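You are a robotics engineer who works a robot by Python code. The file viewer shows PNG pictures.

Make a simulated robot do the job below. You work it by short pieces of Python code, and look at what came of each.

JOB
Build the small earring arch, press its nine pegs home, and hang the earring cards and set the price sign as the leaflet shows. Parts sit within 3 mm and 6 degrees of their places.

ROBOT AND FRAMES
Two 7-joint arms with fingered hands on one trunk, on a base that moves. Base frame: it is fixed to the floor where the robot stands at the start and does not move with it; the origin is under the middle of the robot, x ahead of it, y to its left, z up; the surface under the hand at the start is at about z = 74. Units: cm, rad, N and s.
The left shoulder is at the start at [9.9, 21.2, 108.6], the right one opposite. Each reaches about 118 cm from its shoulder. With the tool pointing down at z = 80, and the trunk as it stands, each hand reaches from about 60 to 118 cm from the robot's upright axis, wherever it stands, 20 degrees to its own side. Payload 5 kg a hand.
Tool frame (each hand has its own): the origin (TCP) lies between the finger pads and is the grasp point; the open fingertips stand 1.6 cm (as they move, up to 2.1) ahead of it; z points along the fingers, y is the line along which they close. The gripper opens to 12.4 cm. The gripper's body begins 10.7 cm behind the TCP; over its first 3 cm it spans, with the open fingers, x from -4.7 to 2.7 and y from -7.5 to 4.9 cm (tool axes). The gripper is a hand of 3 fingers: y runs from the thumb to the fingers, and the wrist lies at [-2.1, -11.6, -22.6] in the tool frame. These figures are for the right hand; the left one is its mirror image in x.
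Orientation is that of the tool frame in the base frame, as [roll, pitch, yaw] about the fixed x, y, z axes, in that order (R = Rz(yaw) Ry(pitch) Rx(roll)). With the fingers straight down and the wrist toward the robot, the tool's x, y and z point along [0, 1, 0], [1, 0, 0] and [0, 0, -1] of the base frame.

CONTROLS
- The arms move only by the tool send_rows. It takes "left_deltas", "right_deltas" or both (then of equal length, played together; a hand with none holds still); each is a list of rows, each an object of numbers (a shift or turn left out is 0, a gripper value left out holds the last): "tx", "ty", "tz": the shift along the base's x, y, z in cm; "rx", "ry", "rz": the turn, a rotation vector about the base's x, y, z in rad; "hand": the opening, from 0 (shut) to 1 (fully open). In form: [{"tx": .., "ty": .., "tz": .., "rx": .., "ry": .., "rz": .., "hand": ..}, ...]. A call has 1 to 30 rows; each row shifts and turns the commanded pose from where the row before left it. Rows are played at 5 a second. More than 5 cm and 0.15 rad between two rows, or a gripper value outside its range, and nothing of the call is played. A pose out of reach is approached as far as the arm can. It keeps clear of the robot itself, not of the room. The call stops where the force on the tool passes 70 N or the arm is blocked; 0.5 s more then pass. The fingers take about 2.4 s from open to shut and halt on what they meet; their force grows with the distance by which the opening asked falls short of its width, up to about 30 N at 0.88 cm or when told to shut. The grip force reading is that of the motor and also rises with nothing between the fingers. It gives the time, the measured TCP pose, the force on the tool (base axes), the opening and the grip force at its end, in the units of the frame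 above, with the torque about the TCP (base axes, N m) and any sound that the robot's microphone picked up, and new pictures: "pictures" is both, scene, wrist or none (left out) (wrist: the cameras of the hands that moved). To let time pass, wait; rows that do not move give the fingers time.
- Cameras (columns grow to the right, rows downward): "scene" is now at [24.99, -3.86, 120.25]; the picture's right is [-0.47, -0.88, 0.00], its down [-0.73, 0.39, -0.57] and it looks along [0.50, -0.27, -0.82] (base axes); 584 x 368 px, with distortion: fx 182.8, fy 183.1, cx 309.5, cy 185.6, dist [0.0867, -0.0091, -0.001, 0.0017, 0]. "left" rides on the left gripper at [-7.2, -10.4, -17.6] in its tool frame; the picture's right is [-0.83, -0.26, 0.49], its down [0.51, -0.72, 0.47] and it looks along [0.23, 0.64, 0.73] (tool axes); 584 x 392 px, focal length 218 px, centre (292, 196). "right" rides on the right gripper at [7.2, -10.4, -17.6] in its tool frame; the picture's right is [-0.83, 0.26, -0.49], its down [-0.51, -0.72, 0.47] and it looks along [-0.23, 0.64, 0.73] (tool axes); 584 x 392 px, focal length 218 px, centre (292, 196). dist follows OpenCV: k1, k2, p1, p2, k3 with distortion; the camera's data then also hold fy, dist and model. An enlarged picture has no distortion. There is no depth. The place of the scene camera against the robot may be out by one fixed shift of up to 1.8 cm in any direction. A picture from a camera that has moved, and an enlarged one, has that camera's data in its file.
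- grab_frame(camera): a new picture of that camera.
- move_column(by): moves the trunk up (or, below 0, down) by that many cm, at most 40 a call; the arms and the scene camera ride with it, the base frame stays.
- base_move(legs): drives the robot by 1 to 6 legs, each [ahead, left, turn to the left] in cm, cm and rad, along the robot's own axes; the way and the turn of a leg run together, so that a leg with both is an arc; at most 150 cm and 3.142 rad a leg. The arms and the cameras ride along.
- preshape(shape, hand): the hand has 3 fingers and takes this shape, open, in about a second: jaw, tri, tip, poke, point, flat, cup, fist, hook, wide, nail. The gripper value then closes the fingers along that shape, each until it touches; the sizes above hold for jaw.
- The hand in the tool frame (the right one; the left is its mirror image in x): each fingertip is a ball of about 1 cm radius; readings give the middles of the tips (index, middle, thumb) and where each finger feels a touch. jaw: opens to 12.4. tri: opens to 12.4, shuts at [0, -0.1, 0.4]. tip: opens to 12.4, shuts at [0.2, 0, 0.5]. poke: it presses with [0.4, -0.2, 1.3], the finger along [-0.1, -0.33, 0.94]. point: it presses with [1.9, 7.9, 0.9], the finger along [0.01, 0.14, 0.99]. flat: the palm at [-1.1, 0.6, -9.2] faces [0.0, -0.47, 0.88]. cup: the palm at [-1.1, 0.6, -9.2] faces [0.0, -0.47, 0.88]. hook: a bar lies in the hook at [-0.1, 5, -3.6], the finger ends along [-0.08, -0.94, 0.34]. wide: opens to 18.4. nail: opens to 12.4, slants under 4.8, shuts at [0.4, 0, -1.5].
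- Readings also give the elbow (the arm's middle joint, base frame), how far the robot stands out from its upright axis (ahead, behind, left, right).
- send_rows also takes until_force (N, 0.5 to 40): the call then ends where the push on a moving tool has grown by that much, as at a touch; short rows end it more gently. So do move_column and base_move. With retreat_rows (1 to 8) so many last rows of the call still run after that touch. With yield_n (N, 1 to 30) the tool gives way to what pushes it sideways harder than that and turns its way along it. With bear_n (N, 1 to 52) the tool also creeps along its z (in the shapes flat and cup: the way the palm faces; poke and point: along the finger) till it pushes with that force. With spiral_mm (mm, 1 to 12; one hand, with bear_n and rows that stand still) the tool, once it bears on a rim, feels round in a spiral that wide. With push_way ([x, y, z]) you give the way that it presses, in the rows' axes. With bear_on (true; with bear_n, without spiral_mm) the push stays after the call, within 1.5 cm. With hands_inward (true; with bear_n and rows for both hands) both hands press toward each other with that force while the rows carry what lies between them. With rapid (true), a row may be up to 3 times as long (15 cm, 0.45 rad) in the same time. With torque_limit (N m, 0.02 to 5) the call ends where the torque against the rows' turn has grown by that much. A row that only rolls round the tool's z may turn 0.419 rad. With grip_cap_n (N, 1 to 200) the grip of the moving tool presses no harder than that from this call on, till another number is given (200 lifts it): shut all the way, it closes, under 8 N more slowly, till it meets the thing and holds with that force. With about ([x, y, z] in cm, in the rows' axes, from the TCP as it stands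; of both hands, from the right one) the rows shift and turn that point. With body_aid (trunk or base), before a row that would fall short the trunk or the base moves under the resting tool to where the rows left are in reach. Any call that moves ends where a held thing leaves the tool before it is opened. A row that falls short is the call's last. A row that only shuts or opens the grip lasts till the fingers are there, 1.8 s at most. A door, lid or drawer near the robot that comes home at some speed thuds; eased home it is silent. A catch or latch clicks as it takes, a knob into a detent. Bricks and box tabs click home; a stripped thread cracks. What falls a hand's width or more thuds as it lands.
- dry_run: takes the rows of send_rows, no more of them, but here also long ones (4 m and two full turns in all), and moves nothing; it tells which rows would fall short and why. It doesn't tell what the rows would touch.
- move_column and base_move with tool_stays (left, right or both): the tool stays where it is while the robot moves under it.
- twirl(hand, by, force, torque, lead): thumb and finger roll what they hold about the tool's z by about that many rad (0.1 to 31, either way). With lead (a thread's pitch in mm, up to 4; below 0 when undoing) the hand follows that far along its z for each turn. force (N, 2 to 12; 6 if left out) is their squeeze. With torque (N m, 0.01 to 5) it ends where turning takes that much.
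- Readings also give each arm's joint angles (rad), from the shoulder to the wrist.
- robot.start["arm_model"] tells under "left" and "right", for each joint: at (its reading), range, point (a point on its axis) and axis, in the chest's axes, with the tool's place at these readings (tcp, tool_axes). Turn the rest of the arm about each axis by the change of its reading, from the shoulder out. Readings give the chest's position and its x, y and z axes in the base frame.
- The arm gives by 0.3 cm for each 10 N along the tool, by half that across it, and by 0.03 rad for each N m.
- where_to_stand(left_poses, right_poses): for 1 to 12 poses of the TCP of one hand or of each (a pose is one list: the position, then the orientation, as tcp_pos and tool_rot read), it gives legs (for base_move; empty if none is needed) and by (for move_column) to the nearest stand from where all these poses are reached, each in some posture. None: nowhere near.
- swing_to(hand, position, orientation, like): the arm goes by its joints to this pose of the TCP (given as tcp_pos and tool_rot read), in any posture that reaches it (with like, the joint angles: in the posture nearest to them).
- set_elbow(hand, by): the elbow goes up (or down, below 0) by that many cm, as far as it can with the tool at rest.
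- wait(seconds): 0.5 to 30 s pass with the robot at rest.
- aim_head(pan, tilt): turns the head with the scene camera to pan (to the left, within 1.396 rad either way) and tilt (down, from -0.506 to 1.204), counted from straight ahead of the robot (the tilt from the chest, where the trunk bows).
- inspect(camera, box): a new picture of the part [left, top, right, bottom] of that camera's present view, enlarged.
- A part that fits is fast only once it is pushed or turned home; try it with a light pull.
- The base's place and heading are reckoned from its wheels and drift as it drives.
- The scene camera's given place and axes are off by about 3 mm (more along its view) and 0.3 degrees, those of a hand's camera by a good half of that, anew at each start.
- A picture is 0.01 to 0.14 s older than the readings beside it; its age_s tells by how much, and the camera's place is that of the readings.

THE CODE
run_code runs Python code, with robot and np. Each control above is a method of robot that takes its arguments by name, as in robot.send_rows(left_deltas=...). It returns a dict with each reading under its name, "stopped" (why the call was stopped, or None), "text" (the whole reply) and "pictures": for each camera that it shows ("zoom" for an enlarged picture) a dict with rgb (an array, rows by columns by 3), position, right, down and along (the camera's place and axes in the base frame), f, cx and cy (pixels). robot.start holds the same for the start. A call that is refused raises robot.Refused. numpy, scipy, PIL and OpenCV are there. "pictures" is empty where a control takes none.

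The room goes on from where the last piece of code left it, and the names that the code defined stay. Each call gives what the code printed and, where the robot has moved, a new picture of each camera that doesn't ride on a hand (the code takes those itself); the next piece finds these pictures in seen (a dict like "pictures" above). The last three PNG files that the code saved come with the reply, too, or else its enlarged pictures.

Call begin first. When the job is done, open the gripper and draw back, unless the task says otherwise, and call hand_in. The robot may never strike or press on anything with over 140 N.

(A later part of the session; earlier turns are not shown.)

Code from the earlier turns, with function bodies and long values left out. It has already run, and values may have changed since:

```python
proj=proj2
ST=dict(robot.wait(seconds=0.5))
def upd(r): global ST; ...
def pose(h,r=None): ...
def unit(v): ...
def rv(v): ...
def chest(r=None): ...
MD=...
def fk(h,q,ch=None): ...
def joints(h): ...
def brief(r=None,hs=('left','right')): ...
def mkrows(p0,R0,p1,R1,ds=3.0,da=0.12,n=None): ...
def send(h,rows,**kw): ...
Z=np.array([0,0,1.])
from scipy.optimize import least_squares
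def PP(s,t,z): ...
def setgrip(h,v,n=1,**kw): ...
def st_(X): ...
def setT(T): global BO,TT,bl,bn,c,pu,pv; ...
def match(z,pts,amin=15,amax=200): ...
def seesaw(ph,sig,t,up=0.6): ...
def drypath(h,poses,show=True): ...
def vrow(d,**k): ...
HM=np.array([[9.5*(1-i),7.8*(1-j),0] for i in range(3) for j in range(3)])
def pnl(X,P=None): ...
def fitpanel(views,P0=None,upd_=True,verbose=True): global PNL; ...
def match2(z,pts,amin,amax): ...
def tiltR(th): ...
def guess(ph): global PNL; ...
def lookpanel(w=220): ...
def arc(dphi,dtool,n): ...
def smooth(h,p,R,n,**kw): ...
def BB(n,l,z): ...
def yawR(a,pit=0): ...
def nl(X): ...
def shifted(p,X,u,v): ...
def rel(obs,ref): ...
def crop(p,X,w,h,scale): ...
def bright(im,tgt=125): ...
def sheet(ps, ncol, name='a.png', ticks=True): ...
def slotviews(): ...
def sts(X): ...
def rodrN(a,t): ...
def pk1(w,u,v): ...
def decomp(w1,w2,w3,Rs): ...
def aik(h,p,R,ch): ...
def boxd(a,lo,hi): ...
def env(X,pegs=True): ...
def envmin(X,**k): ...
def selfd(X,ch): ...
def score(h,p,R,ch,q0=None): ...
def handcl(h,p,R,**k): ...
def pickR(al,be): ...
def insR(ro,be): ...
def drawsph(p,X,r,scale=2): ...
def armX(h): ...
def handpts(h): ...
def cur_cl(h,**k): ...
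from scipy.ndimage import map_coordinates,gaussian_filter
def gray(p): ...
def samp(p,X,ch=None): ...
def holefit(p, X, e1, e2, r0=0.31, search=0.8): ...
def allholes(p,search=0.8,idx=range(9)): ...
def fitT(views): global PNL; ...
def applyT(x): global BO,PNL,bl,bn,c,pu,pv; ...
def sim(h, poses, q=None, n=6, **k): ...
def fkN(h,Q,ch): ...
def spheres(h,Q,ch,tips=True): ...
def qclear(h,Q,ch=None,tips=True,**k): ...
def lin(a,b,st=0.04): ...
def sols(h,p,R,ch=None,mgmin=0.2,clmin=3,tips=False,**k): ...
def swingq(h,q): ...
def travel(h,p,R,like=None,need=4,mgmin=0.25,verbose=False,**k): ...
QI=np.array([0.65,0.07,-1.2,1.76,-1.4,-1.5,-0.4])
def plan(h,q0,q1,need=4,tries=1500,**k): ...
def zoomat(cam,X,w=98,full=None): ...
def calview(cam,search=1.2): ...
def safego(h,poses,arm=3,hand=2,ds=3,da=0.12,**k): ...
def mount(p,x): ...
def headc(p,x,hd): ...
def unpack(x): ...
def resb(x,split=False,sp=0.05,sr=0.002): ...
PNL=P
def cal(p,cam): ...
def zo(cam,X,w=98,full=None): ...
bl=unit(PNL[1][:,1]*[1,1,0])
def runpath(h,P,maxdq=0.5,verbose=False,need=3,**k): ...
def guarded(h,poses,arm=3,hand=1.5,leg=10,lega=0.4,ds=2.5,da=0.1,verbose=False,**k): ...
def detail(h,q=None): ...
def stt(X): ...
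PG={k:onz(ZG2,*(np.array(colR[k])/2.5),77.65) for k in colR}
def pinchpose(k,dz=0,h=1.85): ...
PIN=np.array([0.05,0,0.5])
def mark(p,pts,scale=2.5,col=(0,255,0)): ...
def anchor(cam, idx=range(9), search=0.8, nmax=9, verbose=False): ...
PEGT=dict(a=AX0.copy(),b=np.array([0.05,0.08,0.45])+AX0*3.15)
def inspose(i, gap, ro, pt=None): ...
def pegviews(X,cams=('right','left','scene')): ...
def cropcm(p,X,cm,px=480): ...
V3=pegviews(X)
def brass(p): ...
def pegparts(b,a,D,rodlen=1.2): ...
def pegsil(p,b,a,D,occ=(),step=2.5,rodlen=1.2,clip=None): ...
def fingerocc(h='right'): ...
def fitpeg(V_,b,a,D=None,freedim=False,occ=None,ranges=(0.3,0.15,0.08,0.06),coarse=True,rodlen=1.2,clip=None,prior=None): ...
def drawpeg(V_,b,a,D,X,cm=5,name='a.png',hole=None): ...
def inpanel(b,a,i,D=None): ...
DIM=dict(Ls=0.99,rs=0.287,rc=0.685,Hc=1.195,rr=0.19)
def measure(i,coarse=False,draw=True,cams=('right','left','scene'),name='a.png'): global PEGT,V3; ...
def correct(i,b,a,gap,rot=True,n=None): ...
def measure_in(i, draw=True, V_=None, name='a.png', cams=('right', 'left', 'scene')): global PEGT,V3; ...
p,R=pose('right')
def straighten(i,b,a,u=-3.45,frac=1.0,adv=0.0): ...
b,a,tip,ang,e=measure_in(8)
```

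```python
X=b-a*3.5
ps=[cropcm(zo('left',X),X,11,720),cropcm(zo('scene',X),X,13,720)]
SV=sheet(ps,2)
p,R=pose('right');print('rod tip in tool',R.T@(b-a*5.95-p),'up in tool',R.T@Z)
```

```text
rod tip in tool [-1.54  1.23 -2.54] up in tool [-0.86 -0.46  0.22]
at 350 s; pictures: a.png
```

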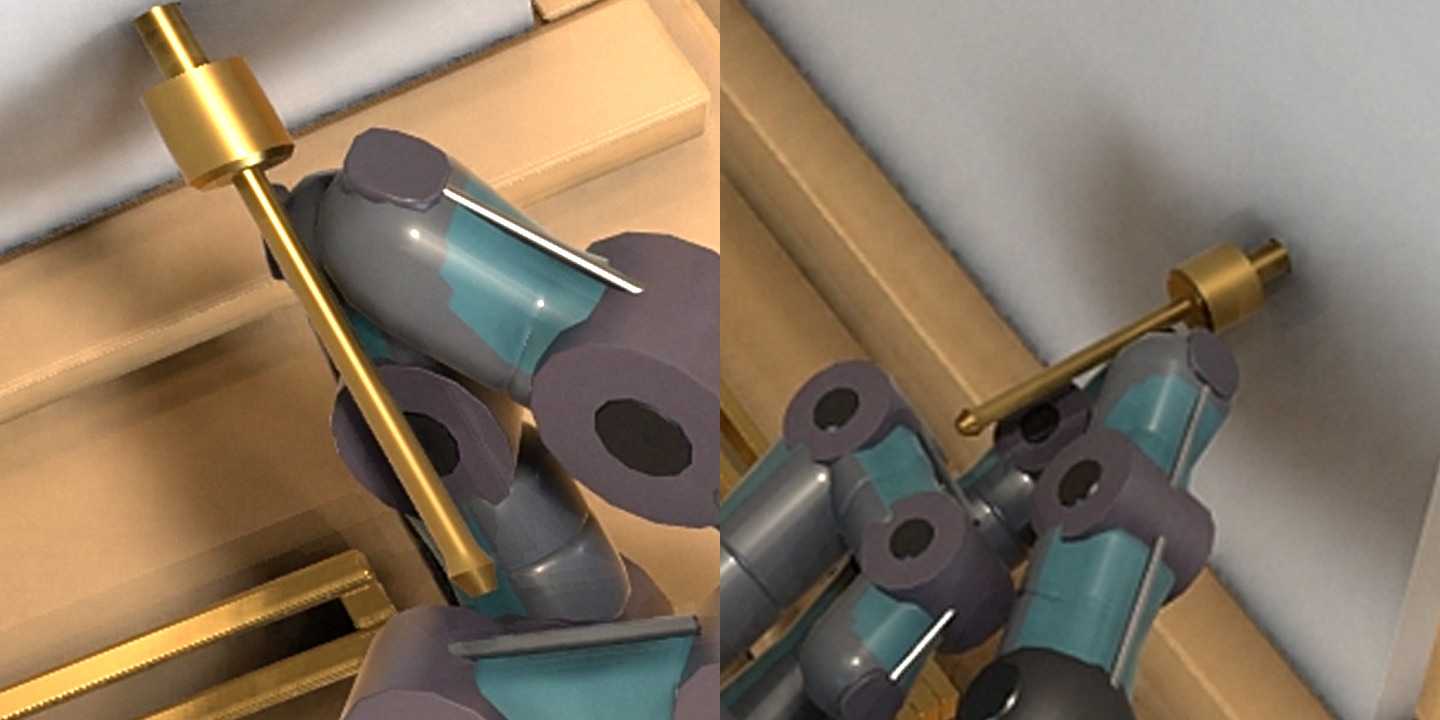

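```python
def rollpose(ang,adv=0):
    p,R=pose('right');o=b;Rr=rv(a*ang);return o+Rr@(p-o)+a*adv,Rr@R
for d in(-20,-28,-35,20):
    tg=rollpose(np.radians(d));o=sim('right',[tg],pegs=False);print(d,'up in tool',tg[1].T@Z,o);drypath('right',[tg])
F=np.array(ST['right_fingertips']);p,R=pose('right')
for f in F[[0,2]]:
    v=p+R@f-b;print('axial',v@a,'radial (up,left)',(PNL[1].T@(v-a*(v@a)))[:2])
```

```text
-20 up in tool [-0.67 -0.73  0.12] {'arm': 7.4, 'hand': 6.0, 'mg': 0.46, 'err': 0.0, 'q': array([ 0.31,  0.19, -0.87,  2.05, -0.92, -1.31, -1.27])}
every row is in reach
-28 up in tool [-0.57 -0.82  0.07] {'arm': 7.6, 'hand': 5.9, 'mg': 0.46, 'err': 0.0, 'q': array([ 0.33,  0.15, -0.86,  2.06, -0.85, -1.41, -1.43])}
every row is in reach
-35 up in tool [-0.47 -0.88  0.03] {'arm': 7.7, 'hand': 5.9, 'mg': 0.46, 'err': 0.0, 'q': array([ 0.36,  0.12, -0.85,  2.05, -0.8 , -1.51, -1.55])}
every row is in reach
20 up in tool [-0.94 -0.14  0.3 ] {'arm': 3.3, 'hand': 2.5, 'mg': 0.54, 'err': 0.0, 'q': array([ 0.3 ,  0.27, -0.94,  1.86, -1.54, -1.08, -0.3 ])}
every row is in reach
axial -2.422143133429806 radial (up,left) [-0.95 -0.63]
axial -2.672474363084496 radial (up,left) [ 0.01 -1.23]
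at 350 s; pictures: scene
```

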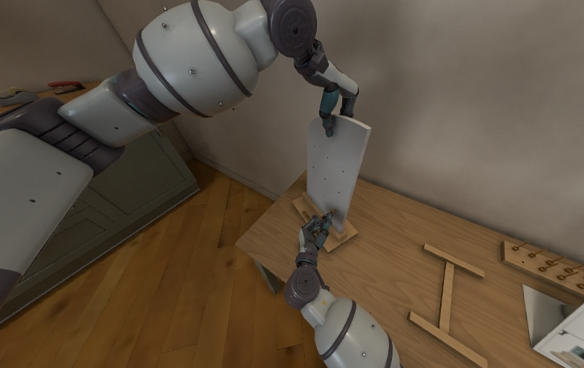

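```python
def posepath(h,poses):
    p0,R0=pose(h);rows=[]
    for p,R in poses: rows+=mkrows(p0,R0,p,R,n=1);p0,R0=p,R
    return rows
N=16;ps=[]
for k in range(1,N+1):
    s_=0.5-0.5*np.cos(np.pi*k/N);pp,RR=rollpose(np.radians(22)*s_,0.3*min(1,k/6));ps.append((pp+PNL[1][:,0]*0.12*k/N,RR))
send('right',posepath('right',ps)+[{},{}]);brief(hs=['right']);print(cur_cl('right',pegs=False),ST['right_fingertips'])
b,a,tip,ang,e=measure_in(8)
```

```text
R p [50.61 14.35 89.58] rot [-0.341, 1.238, -0.773] F [0.4, -0.3, 0.1] M [0.0, 0.01, 0.01] op 0.03 gf 14.6
  t 354.0 stopped None | left_mean force: [0.3, 0.4, 2.44] | left_touch: [[-0.63, 0.3, 0.48], [1.55, 0.35, 0.53], [0.06, -0.94, 0.28]] | right_mean force: [-0.25, 0.33, 0.48]
(2.9, 2.0) [[0.52, 0.52, 0.46], [-1.32, -0.2, -7.08], [-0.15, -0.4, 0.23]]
  IN tip up -0.013 left -0.001 depth 0.128 tilt [-1.  -5.8] res 0.014 n [35, 94, 56] in tool [-0.02  0.44  3.05] [ 0.36 -0.23  0.9 ]
at 354 s; pictures: scene, a.png
```

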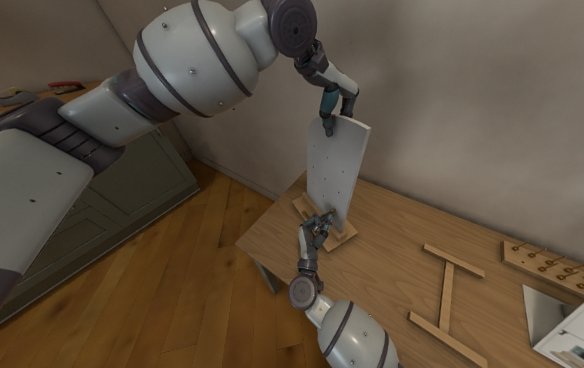

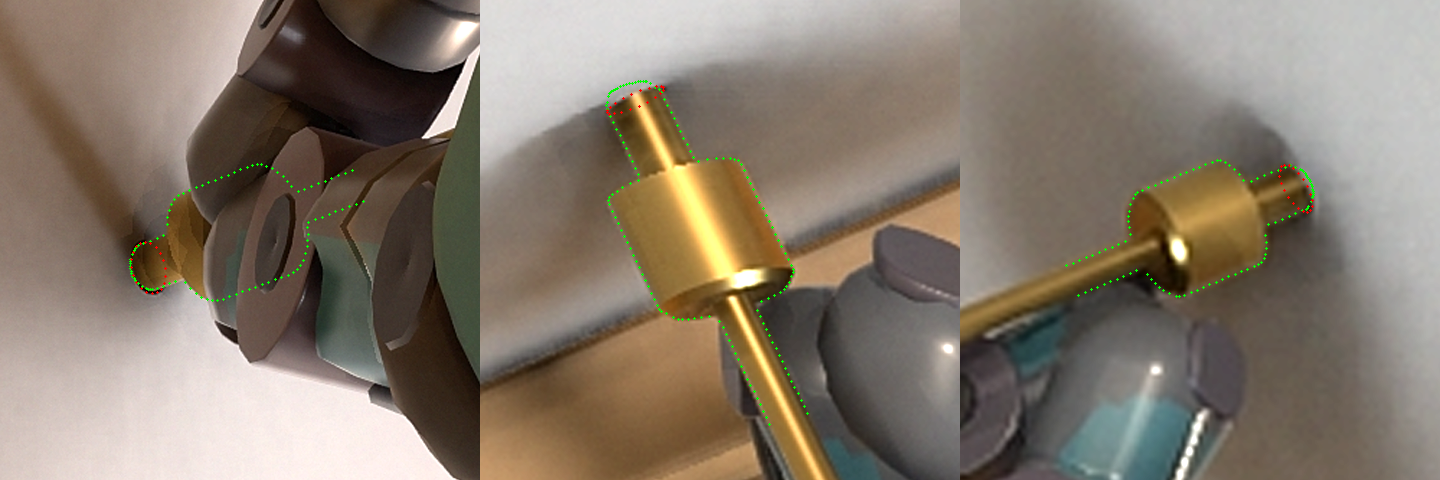

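```python
def tipsrel():
    F=np.array(ST['right_fingertips']);p,R=pose('right')
    for n_,f in zip(('index','thumb'),F[[0,2]]):
        v=p+R@f-b;print('  ',n_,'axial',round(v@a,2),'radial (up,left)',(PNL[1].T@(v-a*(v@a)))[:2])
tipsrel()
send('right',[vrow(PNL[1]@[0.04,0.02,-0.01])]*5+[{},{}]);brief(hs=['right'])
b,a,tip,ang,e=measure_in(8);tipsrel()
```

```text
index axial -2.17 radial (up,left) [-1.4  -0.59]
   thumb axial -2.41 radial (up,left) [-0.74 -1.52]
R p [50.95 14.47 89.87] rot [-0.341, 1.238, -0.773] F [-0.6, 1.5, -0.4] M [0.0, 0.04, 0.02] op 0.03 gf 15.4
  t 355.4 stopped None | left_mean force: [-0.59, -1.36, 2.24] | left_touch: [[-0.64, 0.28, 0.52], [1.47, 0.26, 0.49], [-0.02, -0.89, 0.44]] | right_mean force: [-0.55, 0.9, -0.35]
  IN tip up 0.009 left 0.022 depth 0.147 tilt [-7.  -8.1] res 0.012 n [38, 74, 50] in tool [0.09 0.26 2.79] [ 0.46 -0.26  0.85]
   index axial -1.86 radial (up,left) [-1.42 -0.41]
   thumb axial -2.13 radial (up,left) [-0.8  -1.35]
at 355 s; pictures: scene, a.png
```

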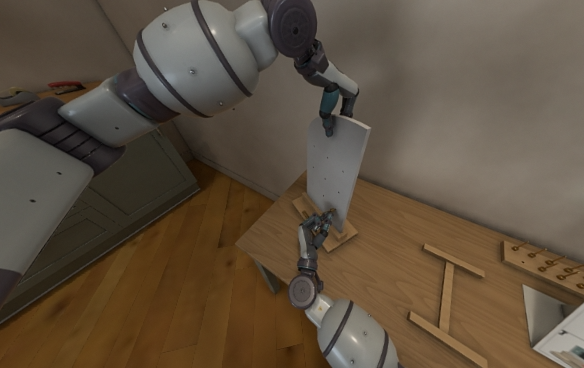

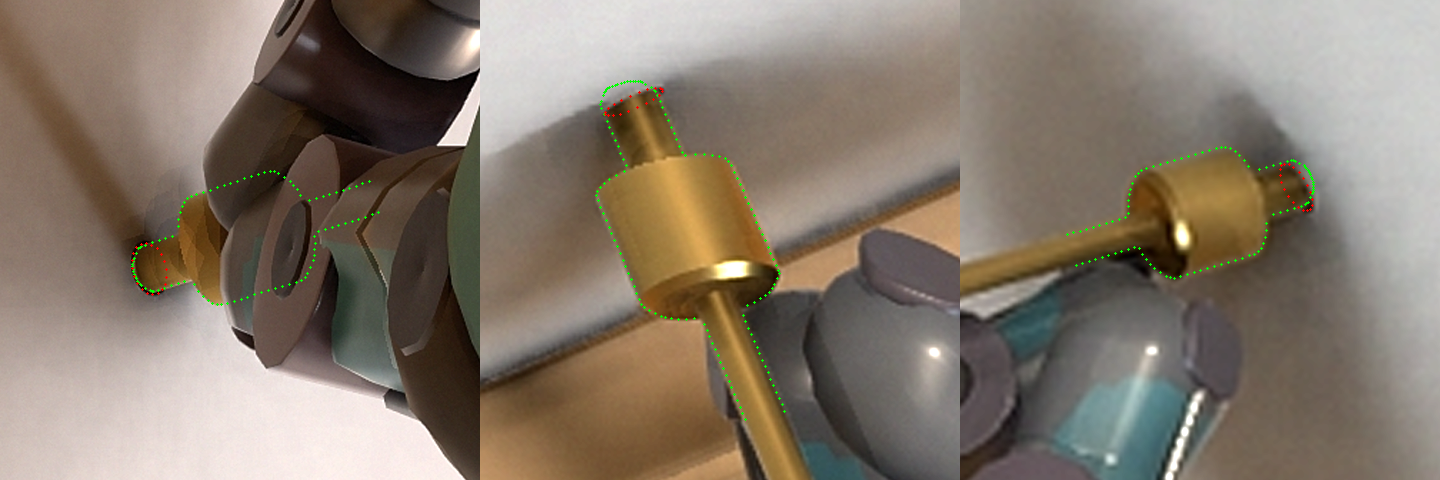

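```python
def nest(pitch,adv,frac=1.0,N=12,yaw=0):
    p,R=pose('right');F=p+R@np.array(ST['right_fingertips'][0]);v=F-b;rad=unit(v-a*(v@a));C=b-a*1.15+rad*0.65
    nn=-PNL[1][:,2];tip=b+a*DIM['Ls'];d=(tip-nn*2.15)-(b-a*1.16);d=(d-nn*(d@nn))*frac
    ax=unit(np.cross(rad,a))*np.sign(np.cross(rad,a)@bl);ps=[]
    for k in range(1,N+1):
        s_=k/N;Rr=rv(ax*pitch*s_+Z*yaw*s_);ps.append((C+d*s_+nn*adv*min(1,2*s_)+Rr@(p-C),Rr@R))
    return send('right',posepath('right',ps)+[{},{},{}])
nest(np.radians(9),0.15);brief()
b,a,tip,ang,e=measure_in(8);tipsrel();print(ST['right_fingertips'])
```

```text
L p [ 59.22  18.3  119.23] rot [-3.121, 0.0, 0.987] F [0.2, -1.8, 2.7] M [0.0, -0.05, 0.09] op 0.25 gf 29.5
R p [50.82 14.17 89.78] rot [-0.399, 1.386, -0.873] F [-0.7, 0.3, -1.2] M [-0.02, 0.0, 0.0] op 0.03 gf 14.5
  t 358.5 stopped None | left_mean force: [0.23, -1.54, 2.04] | left_touch: [[-0.67, 0.33, 0.5], [1.47, 0.27, 0.54], [0.0, -0.86, 0.34]] | right_mean force: [-2.01, 1.18, -1.09]
  IN tip up -0.005 left 0.024 depth 0.285 tilt [-0.1 -0.3] res 0.012 n [7, 83, 50] in tool [-0.26  0.56  2.84] [ 0.2  -0.11  0.97]
   index axial -2.16 radial (up,left) [-1.21 -0.36]
   thumb axial -2.42 radial (up,left) [-0.53 -1.27]
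[[0.52, 0.52, 0.46], [-1.32, -0.2, -7.08], [-0.15, -0.4, 0.23]]
at 359 s; pictures: scene, a.png
```

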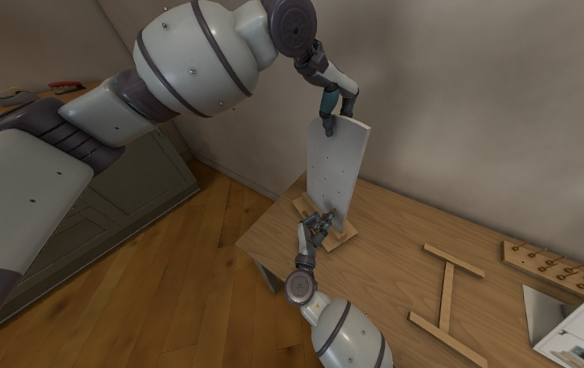

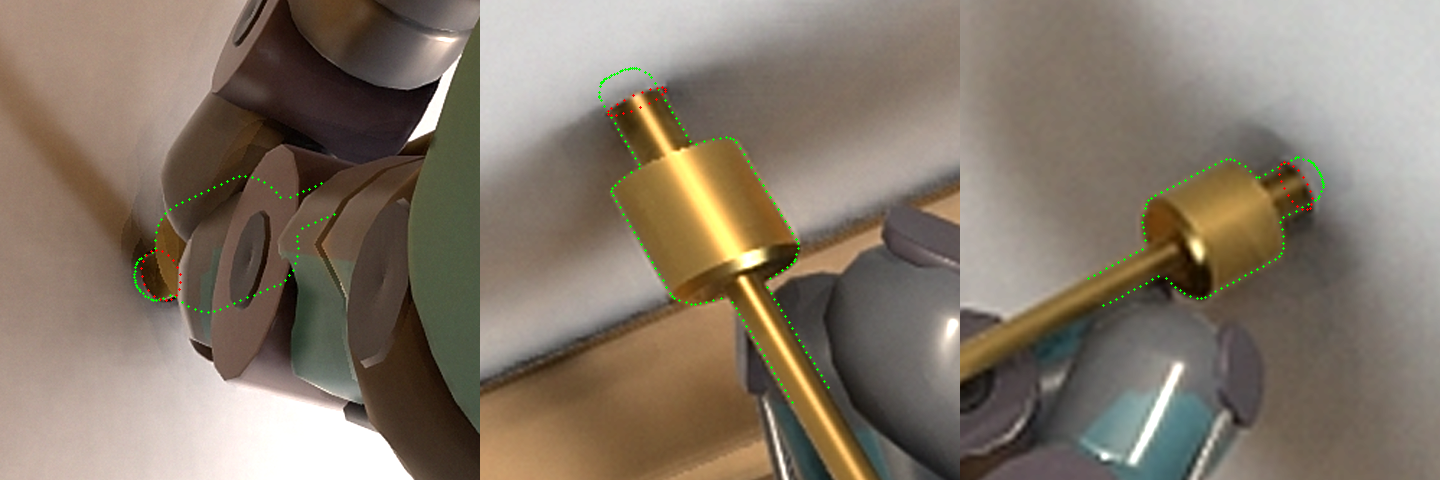

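```python
def fpan(h='right'):
    F=np.array(ST.get(h+'_mean force',ST[h+'_wrist_force']));return np.round(PNL[1].T@F,1)
nn=-PNL[1][:,2]
send('right',[vrow(nn*0.05)]*6+[{},{},{}]);brief(hs=['right']);print(fpan(),fpan('left'))
b,a,tip,ang,e=measure_in(8);tipsrel();print(ST['right_fingertips'])
```

```text
R p [50.96 14.19 89.7 ] rot [-0.411, 1.385, -0.883] F [-3.1, 2.2, -2.0] M [0.0, 0.01, 0.06] op 0.03 gf 15.5
  t 360.4 stopped None | left_mean force: [0.06, -1.58, 2.17] | left_touch: [[-0.73, 0.38, 0.53], [1.48, 0.25, 0.49], [0.05, -0.88, 0.42]] | right_mean force: [-3.74, 2.34, -1.31]
[-1.4 -0.1  4.4] [ 2.2 -1.3 -0.9]
  IN tip up -0.013 left 0.011 depth 0.399 tilt [ 1.4 -2.3] res 0.015 n [9, 80, 48] in tool [-0.3   0.47  2.85] [ 0.17 -0.15  0.97]
   index axial -2.19 radial (up,left) [-1.2  -0.37]
   thumb axial -2.4 radial (up,left) [-0.51 -1.28]
[[0.52, 0.52, 0.46], [-1.32, -0.2, -7.08], [-0.15, -0.4, 0.23]]
at 360 s; pictures: scene, a.png
```

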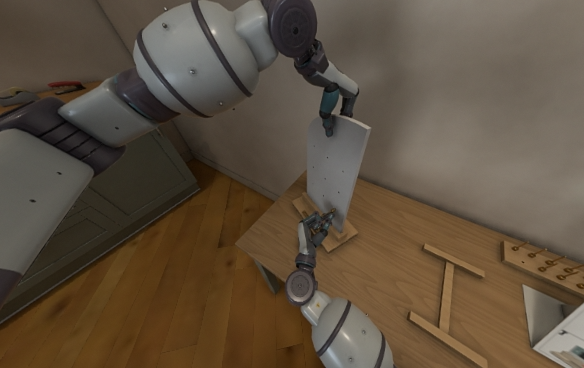

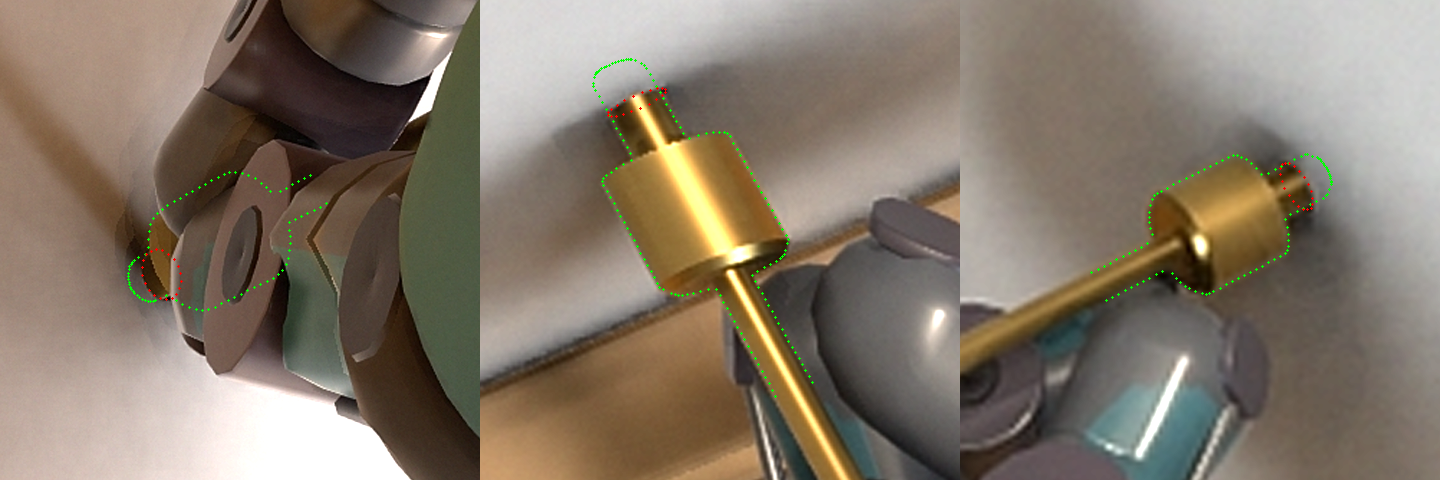

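```python
for k in range(3):
    lat=PNL[1][:,0]*np.radians(ang[0])*2+PNL[1][:,1]*np.radians(ang[1])*2
    r=send('right',[vrow(nn*0.05+lat/7)]*7+[{},{},{}]);print(fpan(),fpan('left'),r['text'].split('\n')[-1] if 'sound' in r['text'] else '')
    b,a,tip,ang,e=measure_in(8);tipsrel()
    if np.abs(ang).max()>6 or -tip[2]>0.95 or fpan()[2]>16: break
brief()
```

```text
[-2.  -0.1  8.1] [ 1.5 -0.9 -2.1] 
  IN tip up -0.068 left 0.018 depth 0.556 tilt [-0.6  0.6] res 0.013 n [9, 77, 47] in tool [-0.22  0.53  2.95] [ 0.21 -0.1   0.97]
   index axial -2.27 radial (up,left) [-1.22 -0.32]
   thumb axial -2.55 radial (up,left) [-0.54 -1.22]
[-2.3 -0.2  7.7] [ 2.1 -0.8 -2.3] 
  IN tip up 0.408 left 0.019 depth 0.767 tilt [18.2  0. ] res 0.016 n [0, 71, 49] in tool [-0.46  0.55  3.07] [-0.12 -0.13  0.98]
   index axial -2.69 radial (up,left) [-0.6  -0.39]
   thumb axial -2.71 radial (up,left) [ 0.09 -1.3 ]
L p [ 59.23  18.33 119.22] rot [-3.123, -0.001, 0.988] F [1.3, -1.9, 1.9] M [0.0, -0.04, 0.1] op 0.27 gf 30.2
R p [51.08 13.93 89.63] rot [-0.404, 1.385, -0.873] F [-7.5, 4.0, -2.6] M [0.04, 0.02, 0.08] op 0.03 gf 15.3
  t 364.6 stopped None | left_mean force: [1.5, -1.99, 2.03] | left_touch: [[-0.78, 0.33, 0.53], [1.48, 0.28, 0.5], [0.03, -0.88, 0.45]] | right_mean force: [-6.57, 4.1, -2.17]
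at 365 s; pictures: scene, a.png
```

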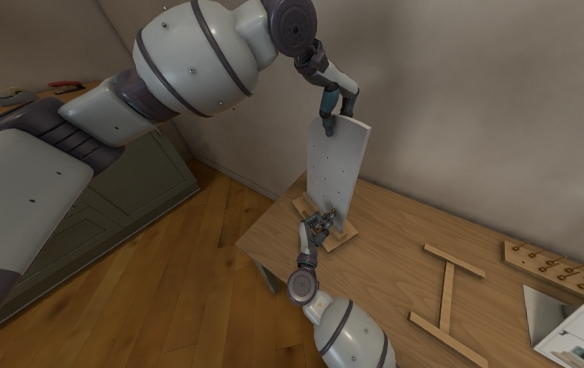

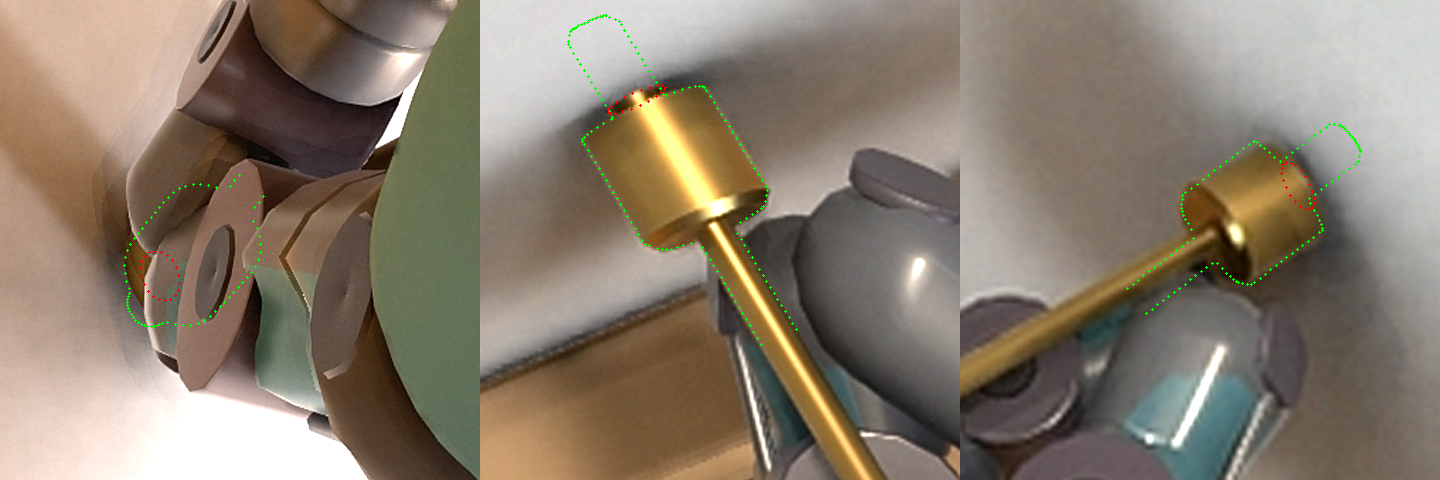

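```python
import inspect as _i
def fit_in(V_,i,d0,ang0=(0,0),occ=(),rodlen=2.5,ranges=(0.15,0.1,0.06,0.05)):
    Hh=pnl(HM[i]);nn=-PNL[1][:,2];x=np.array([d0,*np.radians(ang0),0,0]);clip=(PNL[0],PNL[1][:,2])
    def mk(x):
        a=unit(nn+PNL[1][:,0]*x[1]+PNL[1][:,1]*x[2]);return Hh+PNL[1][:,0]*x[3]+PNL[1][:,1]*x[4]+a*(x[0]-DIM['Ls']),a
    for rg in ranges:
        b,a=mk(x);ob=[]
        for v in V_.values():
            S_=pegsil(v,b,a,DIM,occ,rodlen=rodlen,clip=clip);k_=np.linalg.norm(b-v['position'])/v['f']
            if not S_: continue
            U_=np.array([s[4] for s in S_]);N_=np.array([s[5] for s in S_]);o=np.arange(-rg/k_-1,rg/k_+1.01,0.25);Pp=U_[:,None]+N_[:,None]*o[None,:,None]-0.5
            pr=map_coordinates(brass(v),[Pp[...,1],Pp[...,0]],order=1,mode='nearest');g=-np.gradient(gaussian_filter(pr,(0,2)),axis=1)*4
            j=g.argmax(1);ok=(g[np.arange(len(j)),j]>0.03)&(j>0)&(j<len(o)-1)
            if ok.any(): ob.append((v,[s for s,k in zip(S_,ok) if k],(U_+N_*o[j][:,None])[ok],N_[ok],k_))
        base=pegparts(b,a,DIM,rodlen);XX=[np.array([base[s[0]][s[1]]*(1-s[3])+base[s[0]][s[2]]*s[3] for s in o[1]]) for o in ob]
        def f(y):
            b2,a2=mk(y);Rr=rv(np.cross(a,a2))
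            return np.concatenate([((proj(v,(X-b)@Rr.T+b2)-T_)*N_).sum(1)*k_ for (v,S_,T_,N_,k_),X in zip(ob,XX)]+[np.repeat(y[3:]*0.3,30)])
        s=least_squares(f,x,loss='cauchy',f_scale=max(rg/5,0.015));x=s.x
    return x,mk(x),float((np.abs(s.fun[:-60])<0.025).sum())
def measure_in(i,draw=True,name='a.png',cams=('left','scene'),occ=None,d0s=(0.2,0.45,0.7,0.95)):
    global V3
    X=pnl(HM[i]+[0,0,1.2]);V3=pegviews(X,cams);occ=fingerocc() if occ is None else occ
    x,(b,a),q=max([fit_in(V3,i,d,occ=occ,rodlen=1.2) for d in d0s],key=lambda o:o[2])
    print(f'  IN depth {x[0]:.3f} tilt {np.round(np.degrees(x[1:3]),1)} off {np.round(x[3:],2)} inliers {q}')
    if draw: drawpeg(V3,b,a,DIM,X,5,name=name,hole=i)
    return b,a,x[0],np.degrees(x[1:3])
for k in range(3):
    r=send('right',[vrow(nn*0.05)]*4+[{},{},{}]);print(fpan(),fpan('left'));brief(hs=[])
    b,a,dep,ang=measure_in(8)
    if fpan()[2]>15: break
```

```text
[-3.3 -0.5 10.1] [ 1.8 -0.6 -2.7]
  t 366.1 stopped None | left_mean force: [1.92, -2.04, 1.79] | left_touch: [[-0.76, 0.23, 0.47], [1.48, 0.23, 0.54], [0.01, -0.87, 0.4]] | right_mean force: [-8.76, 5.15, -3.09] | heard: snap
  IN depth 0.976 tilt [ 2.  -0.7] off [-0.   -0.01] inliers 73.0
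[-3.6  0.7 13.2] [ 1.7 -0.7 -3.6]
  t 367.6 stopped None | left_mean force: [2.66, -2.58, 1.63] | left_touch: [[-0.75, 0.34, 0.45], [1.55, 0.26, 0.49], [0.02, -0.9, 0.46]] | right_mean force: [-10.61, 7.93, -3.3] | right_touch: [[0.25, 0.45, 1.0], -, -]
  IN depth 0.981 tilt [2.  0.1] off [-0.01 -0.01] inliers 65.0
[-1.1 -0.5 15. ] [ 1.6 -0.8 -3.6]
  t 369.1 stopped None | left_mean force: [2.6, -2.73, 1.48] | left_touch: [[-0.78, 0.42, 0.48], [1.48, 0.29, 0.47], [0.05, -0.92, 0.51]] | right_mean force: [-12.85, 7.86, -0.84] | right_touch: [[0.25, 0.36, 1.0], -, -]
  IN depth 0.986 tilt [ 2.7 -0.3] off [-0.01 -0.01] inliers 57.0
at 369 s; pictures: scene, a.png
```

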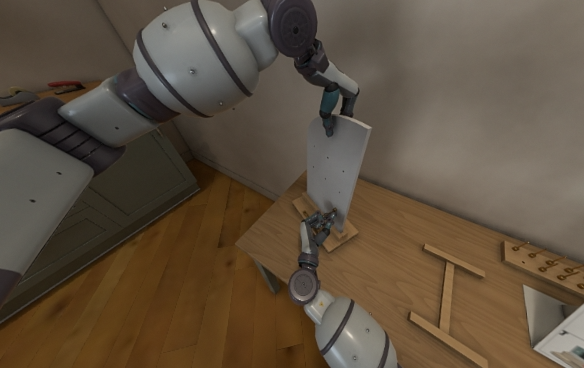

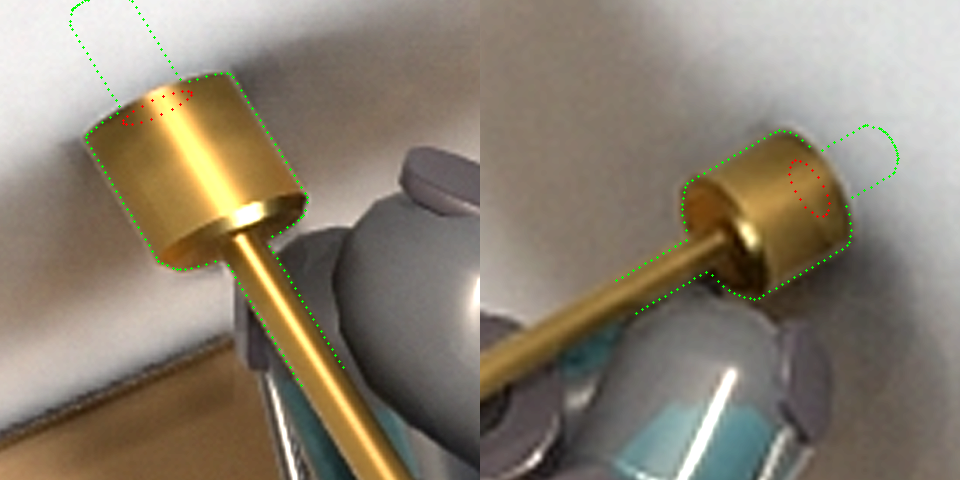

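```python
up_,lf_,out_=PNL[1].T
send('right',[vrow(out_*0.15)]*4+[vrow(out_*0.15-up_*0.12-lf_*0.06)]*5+[vrow(out_*0.8)]*8+[{}]);brief(hs=['right']);print(cur_cl('right',pegs=False))
b,a,dep,ang=measure_in(8,occ=(),d0s=(0.95,),cams=('right','left','scene'))
```

```text
R p [45.38 17.35 89.37] rot [-0.415, 1.386, -0.891] F [-0.3, 0.2, -0.4] M [-0.01, 0.02, 0.02] op 0.03 gf 14.9
  t 373.0 stopped None | left_touch: [[-0.81, 0.32, 0.48], [1.54, 0.32, 0.43], [-0.03, -0.92, 0.48]]
(6.9, 4.2)
  IN depth 0.997 tilt [-0.2 -0.2] off [-0. -0.] inliers 148.0
at 373 s; pictures: scene, a.png
```

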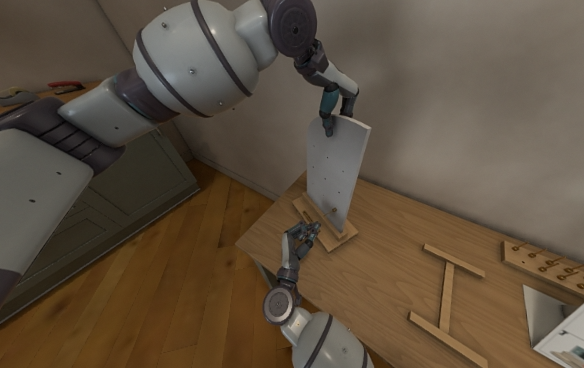

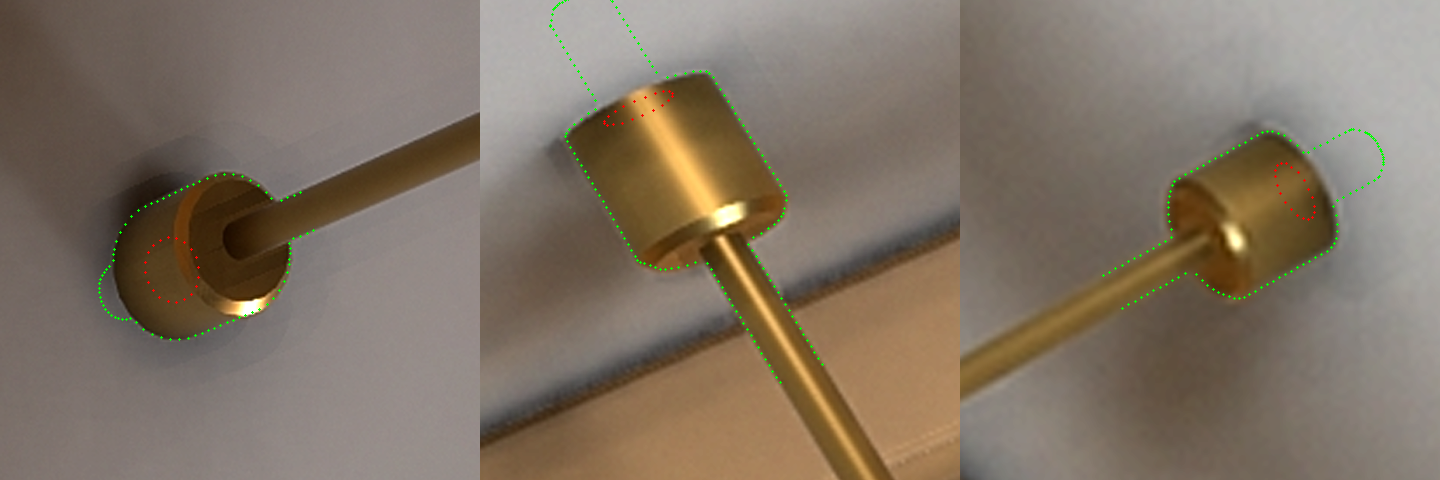

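```python
guarded('right',[(BB(-16,-10,100),insR(np.radians(75),np.radians(-10)))],pegs=True,hand=0.5)
upd(robot.preshape(shape='tri',hand='right'))
ims=[]
for v in(0.2,0.12,0.06,0.03,0.0):
    setgrip('right',v,3,grip_cap_n=10);print(v,ST['right_opening'],ST['right_grip_force'],ST['right_fingertips'])
    if v in(0.12,0.03,0.0):
        p,R=pose('right');ims.append(cropcm(zo('left',p),p,7))
        ims.append(cropcm(zo('right',p),p,7))
SV=sheet(ims[::2]+ims[1::2],3)
```

```text
0.2 2.5 0.1 [[1.19, 2.23, 0.47], [-1.15, 2.23, 0.44], [0.03, -2.34, 0.27]]
0.12 1.43 0.0 [[1.17, 1.65, 0.51], [-1.15, 1.69, 0.47], [-0.05, -1.82, 0.43]]
0.06 0.63 0.1 [[1.24, 1.33, 0.55], [-1.13, 1.28, 0.44], [0.03, -1.43, 0.43]]
0.03 0.35 0.1 [[1.26, 1.09, 0.48], [-1.19, 1.04, 0.55], [0.04, -1.09, 0.28]]
0.0 0.0 10.1 [[1.3, 0.39, 0.39], [-1.25, 0.54, 0.49], [-0.03, -0.57, 0.32]]
at 385 s; pictures: scene, a.png
```

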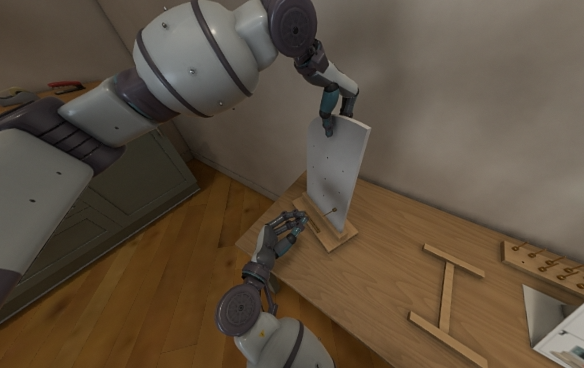

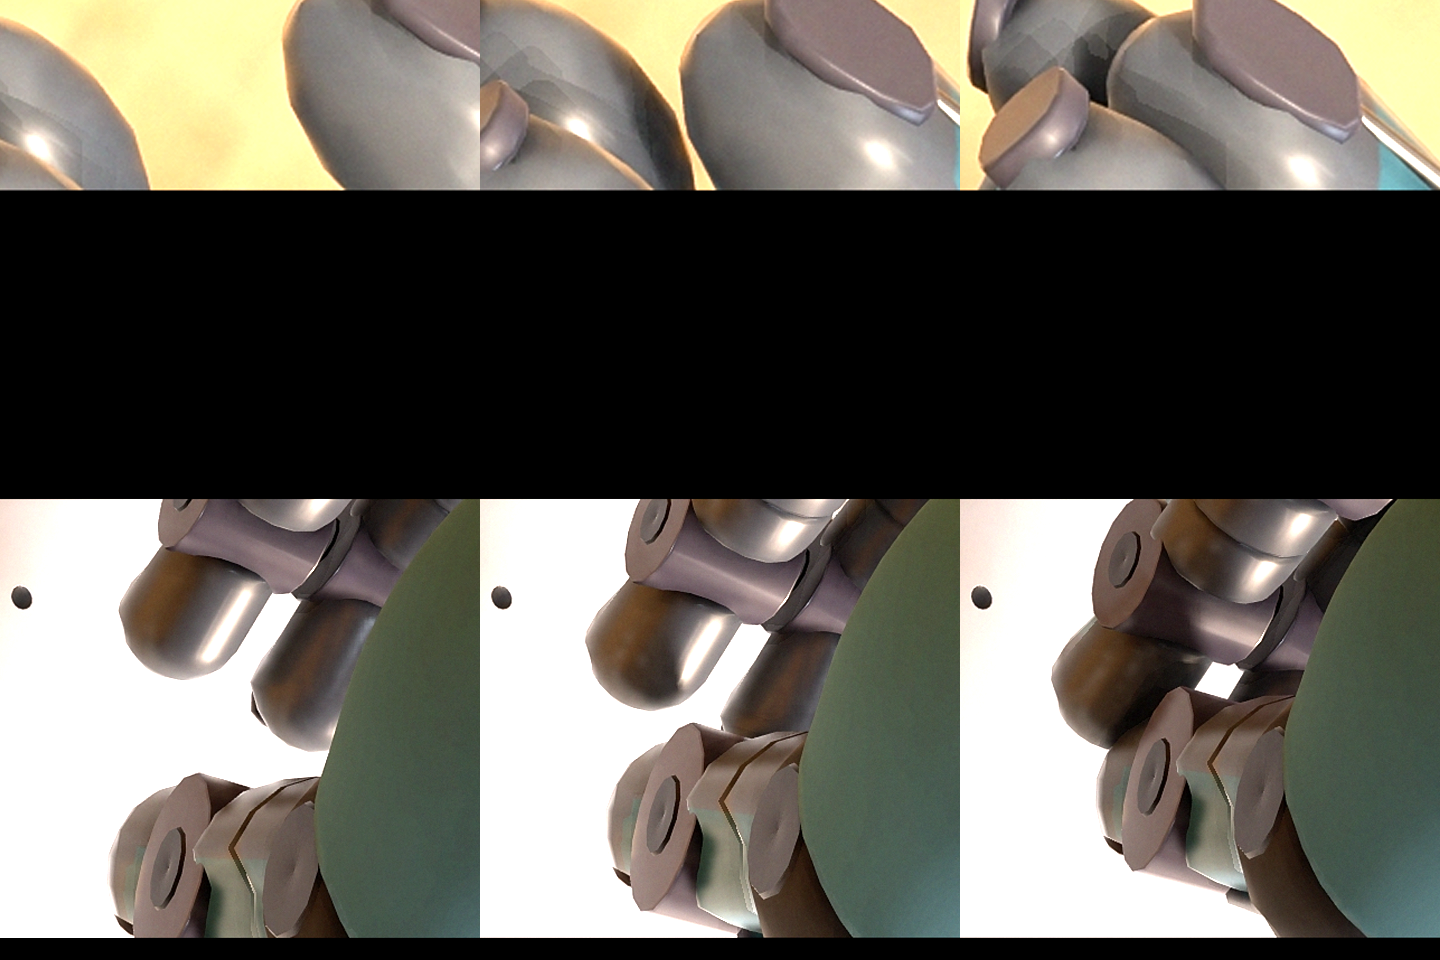

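```python
upd(robot.preshape(shape='tip',hand='right'));setgrip('right',0.19,0)
ch=chest()
for al,b_ in[(135,25),(130,25),(130,30),(125,25),(125,20)]:
    R=pickR(np.radians(al),np.radians(b_));o=[]
    for k in(6,8,0,4):
        p=PG[k]*[1,1,0]+Z*77.9-R@PIN;s_=score('right',p,R,ch);o.append((round(float(handcl('right',p,R)),1),round(float(s_[0]),2)))
    print(al,b_,o,s_[1])
BE=np.radians(26);RPK=pickR(np.radians(130),BE)
for ro in(30,45,60,75,90,105):
    R=insR(np.radians(ro),BE);print(ro,[round(float(score('right',pnl(HM[i]+[0,0,4]),R,ch)[0]),2) for i in(0,2,4,6,8)],score('right',pnl(HM[4]+[0,0,4]),R,ch,QI)[1])
```

```text
135 25 [(4.8, 1.02), (4.8, 1.2), (0.6, 0.82), (0.7, 0.83)] {'q': array([ 0.98,  0.17,  1.14,  1.18, -1.28, -1.4 ,  1.95]), 'mg': 0.57, 'cl': 4.2, 'elb': array([ 40.42, -20.96,  98.17])}
130 25 [(5.6, 1.05), (5.6, 1.15), (1.4, 1.09), (1.5, 1.12)] {'q': array([ 1.29,  0.08,  1.62,  1.24, -1.73, -0.98,  1.83]), 'mg': 0.48, 'cl': 5.6, 'elb': array([ 47.63, -14.4 , 107.46])}
130 30 [(5.7, 1.07), (5.7, 1.11), (2.7, 1.1), (2.8, 1.2)] {'q': array([ 1.47,  0.09,  1.9 ,  1.27, -2.08, -0.7 ,  1.99]), 'mg': 0.49, 'cl': 6.2, 'elb': array([ 51.04, -13.19, 114.15])}
125 25 [(6.0, 1.1), (6.0, 0.89), (2.2, 1.05), (2.3, 1.09)] {'q': array([ 1.61,  0.16,  2.09,  1.28, -2.31, -0.57,  1.93]), 'mg': 0.48, 'cl': 5.5, 'elb': array([ 53.61, -15.7 , 120.2 ])}
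125 20 [(5.0, 1.09), (5.0, 1.01), (0.8, 1.08), (0.9, 1.11)] {'q': array([ 1.53,  0.15,  1.95,  1.24, -2.09, -0.75,  1.76]), 'mg': 0.55, 'cl': 5.6, 'elb': array([ 52.54, -15.74, 116.92])}
30 [0.73, 0.94, 0.76, 0.42, 0.35] {'q': array([ 2.08, -0.07, -2.2 ,  1.62,  1.35, -1.61,  0.16]), 'mg': 0.34, 'cl': 3.8, 'elb': array([ 49.64,   0.83, 141.67])}
45 [0.93, 0.99, 0.79, 0.5, 0.5] {'q': array([ 2.15, -0.05, -2.25,  1.76,  1.22, -1.51,  0.45]), 'mg': 0.32, 'cl': 4.5, 'elb': array([ 49.32,  -0.06, 144.94])}
60 [1.02, 0.93, 0.7, 0.71, 0.78] {'q': array([ 0.66, -0.17, -0.72,  1.87, -0.76, -1.8 , -0.91]), 'mg': 0.2, 'cl': 7.6, 'elb': array([22.57, -4.59, 90.76])}
75 [1.08, 0.7, 0.82, 0.85, 1.13] {'q': array([ 0.64, -0.07, -0.78,  1.97, -0.73, -1.68, -0.67]), 'mg': 0.33, 'cl': 7.9, 'elb': array([23.32, -9.29, 89.49])}
90 [0.9, 0.53, 1.1, 1.04, 1.07] {'q': array([ 0.65,  0.06, -0.88,  2.03, -0.75, -1.57, -0.38]), 'mg': 0.44, 'cl': 8.4, 'elb': array([ 25.52, -14.73,  89.2 ])}
105 [0.93, 0.44, 1.15, 1.17, 1.07] {'q': array([ 0.58,  0.12, -0.89,  2.06, -0.89, -1.39, -0.12]), 'mg': 0.46, 'cl': 7.9, 'elb': array([ 23.6 , -18.17,  88.13])}
at 388 s; pictures: scene
```

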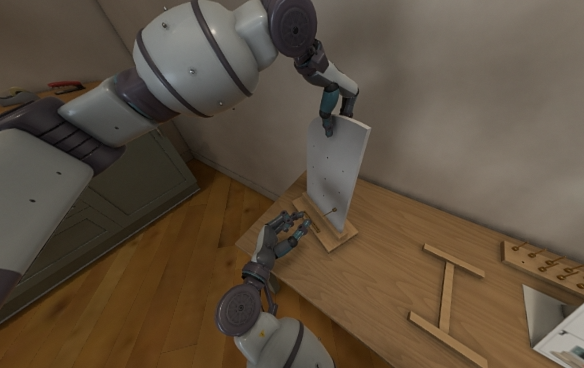

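```python
RPK=pickR(np.radians(124),BE);RO=np.radians(85);RIN=insR(RO,BE)
HOME=(BB(-15,-12,101),RIN);OVER=(PP(23,-17,97),RPK)
qa=score('right',*HOME,ch,QI)[1]['q'];qb=score('right',*OVER,ch,np.array([1.1,0.05,1.1,1.5,-1.4,-1.3,1.7]))[1]['q'];print(qa,qb,qclear('right',np.array([qa,qb])))
# smooth joint path with j2 kept positive, optimised for clearance
def optpath(h,qa,qb,nv=3,want=9,j2min=0.12):
    lo,hi=MD[h]['rng'].T;x0=np.linspace(qa,qb,nv+2)[1:-1]
    x0[:,3]+=0.3;x0[:,0]-=0.3
    def f(x):
        W=np.vstack([qa,x.reshape(nv,7),qb]);Q=np.vstack([np.linspace(W[i],W[i+1],7)[:-1] for i in range(nv+1)])
        X,r,_,_=spheres(h,Q,ch);e=(envmin(X)-r);s=selfd(X[:,1:],ch)-r[1:]+3
        o='left' if h=='right' else 'right';Y,ry,_,_=spheres(o,joints(o)[None],ch);a=(np.linalg.norm(X[:,:,None]-Y[0][None,None],axis=-1)-r[:,None]-ry[None]).min(2)
        V_=W[1:-1]
        return np.concatenate([np.clip(want-e,0,None).ravel()*0.1,np.clip(7-s,0,None).ravel()*0.1,np.clip(want-a,0,None).ravel()*0.1,np.diff(W,axis=0).ravel()*0.5,np.clip(0.4-np.minimum(V_-lo,hi-V_),0,None).ravel()*4,np.clip(j2min-V_[:,1],0,None)*5])
    s=least_squares(f,x0.ravel(),max_nfev=30);return s.x.reshape(nv,7)
QV=optpath('right',qa,qb,nv=4);print(QV,qclear('right',QV))
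VIA=[fk('right',q)[:2] for q in QV];print(np.array([st_(v[0]) for v in VIA]))
print(sim('right',[HOME]));print(sim('right',VIA+[OVER],q=qa));print(sim('right',VIA[::-1]+[HOME],q=qb))
drypath('right',[HOME]+VIA+[OVER])
```

```text
[ 0.41 -0.01 -1.03  2.25 -1.01 -1.72 -0.55] [ 0.96 -0.09  0.87  1.77 -1.31 -1.64  1.56] [4.3  4.33]
[[ 0.35  0.11 -1.34  2.05 -1.16 -1.62 -0.2 ]
 [ 0.05  0.24 -0.88  2.14 -1.59 -1.63  0.14]
 [ 0.28  0.37 -0.29  2.12 -1.57 -1.61  0.59]
 [ 0.87  0.22  0.13  2.12 -1.49 -1.59  1.08]] [ 6.41  6.85  8.54 12.84]
[[-28.01  47.48  88.64]
 [-14.98  24.23  89.25]
 [ 10.63   4.89 106.35]
 [ 20.23  -5.73 134.23]]
{'arm': 16.4, 'hand': 11.0, 'mg': 0.17, 'err': 0.0, 'q': array([ 0.12, -0.23, -0.85,  2.25, -1.16, -1.38, -0.73])}
{'arm': 9.2, 'hand': 4.3, 'mg': 0.03, 'err': 0.0, 'q': array([ 0.74,  0.15,  0.59,  1.77, -1.01, -1.96,  1.7 ])}
{'arm': 7.7, 'hand': 5.6, 'mg': 0.03, 'err': 0.0, 'q': array([-0.04, -0.37, -0.78,  2.25, -1.22, -1.17, -0.81])}
every row is in reach
at 388 s; pictures: scene
```

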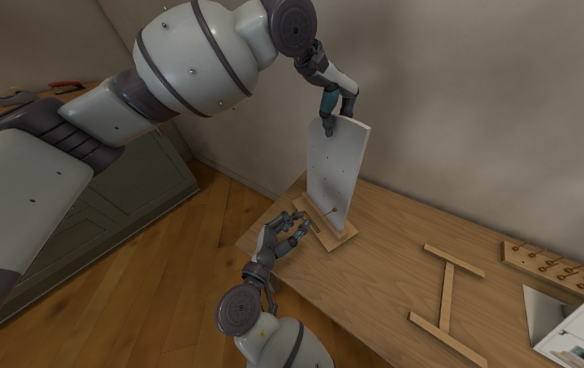

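```python
def pR(al,b): return pickR(np.radians(al),np.radians(b))
cands={'A':[(PP(-9,24,98),pR(-60,35)),(PP(6,4,96),pR(-10,15)),(PP(20,-9,96),pR(55,15))],
       'B':[(PP(-8,24,102),pR(-55,40)),(PP(8,4,102),pR(0,25)),(PP(21,-10,100),pR(60,25))],
       'C':[(PP(-10,24,98),pR(-60,45)),(PP(5,2,94),pR(-5,30)),(PP(20,-10,94),pR(60,26))]}
print('home in pick terms',np.round(RIN.T@Z,2))
for k,V_ in cands.items():
    o=sim('right',[HOME]+V_+[OVER]);print(k,o);print('  ',sim('right',V_[::-1]+[HOME],q=o['q']));drypath('right',[HOME]+V_+[OVER]+V_[::-1]+[HOME])
```

```text
home in pick terms [-0.9  -0.09 -0.44]
A {'arm': 6.8, 'hand': 2.1, 'mg': 0.03, 'err': 2.2, 'q': array([ 0.78,  0.1 ,  0.64,  1.77, -1.07, -1.9 ,  1.67])}
   {'arm': 6.9, 'hand': 2.1, 'mg': 0.03, 'err': 2.2, 'q': array([ 0.68,  0.12, -1.21,  2.25, -0.83, -1.98, -0.35])}
right hand would fall short: row 2, 3, 4, 5, 9 (row 2: joint 4 at its end (1 is at the shoulder); short by 14.3 cm and 1.1 rad; another posture of the arm reaches the last pose; with body_aid the robot looks for a place from which the rows are in reach)
B {'arm': 6.8, 'hand': 1.7, 'mg': 0.03, 'err': 3.4, 'q': array([ 0.75,  0.14,  0.6 ,  1.77, -1.03, -1.94,  1.69])}
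   {'arm': 5.6, 'hand': 1.7, 'mg': 0.03, 'err': 2.6, 'q': array([ 2.09, -0.13, -2.22,  2.25,  0.83, -1.98,  1.39])}
right hand would fall short: row 2, 3, 4, 5, 6, 9 (row 2: joint 4 at its end (1 is at the shoulder); short by 15.0 cm and 1.222 rad; another posture of the arm reaches the last pose; with body_aid the robot looks for a place from which the rows are in reach)
C {'arm': 6.8, 'hand': 2.2, 'mg': 0.03, 'err': 2.1, 'q': array([ 0.86,  0.  ,  0.75,  1.77, -1.19, -1.78,  1.61])}
   {'arm': 6.9, 'hand': 2.2, 'mg': 0.03, 'err': 2.1, 'q': array([ 0.68,  0.12, -1.21,  2.25, -0.83, -1.98, -0.35])}
right hand would fall short: row 2, 3, 4, 5, 6, 9 (row 2: joint 4 at its end (1 is at the shoulder); short by 14.4 cm and 1.239 rad; another posture of the arm reaches the last pose; with body_aid the robot looks for a place from which the rows are in reach)
at 388 s; pictures: scene
```

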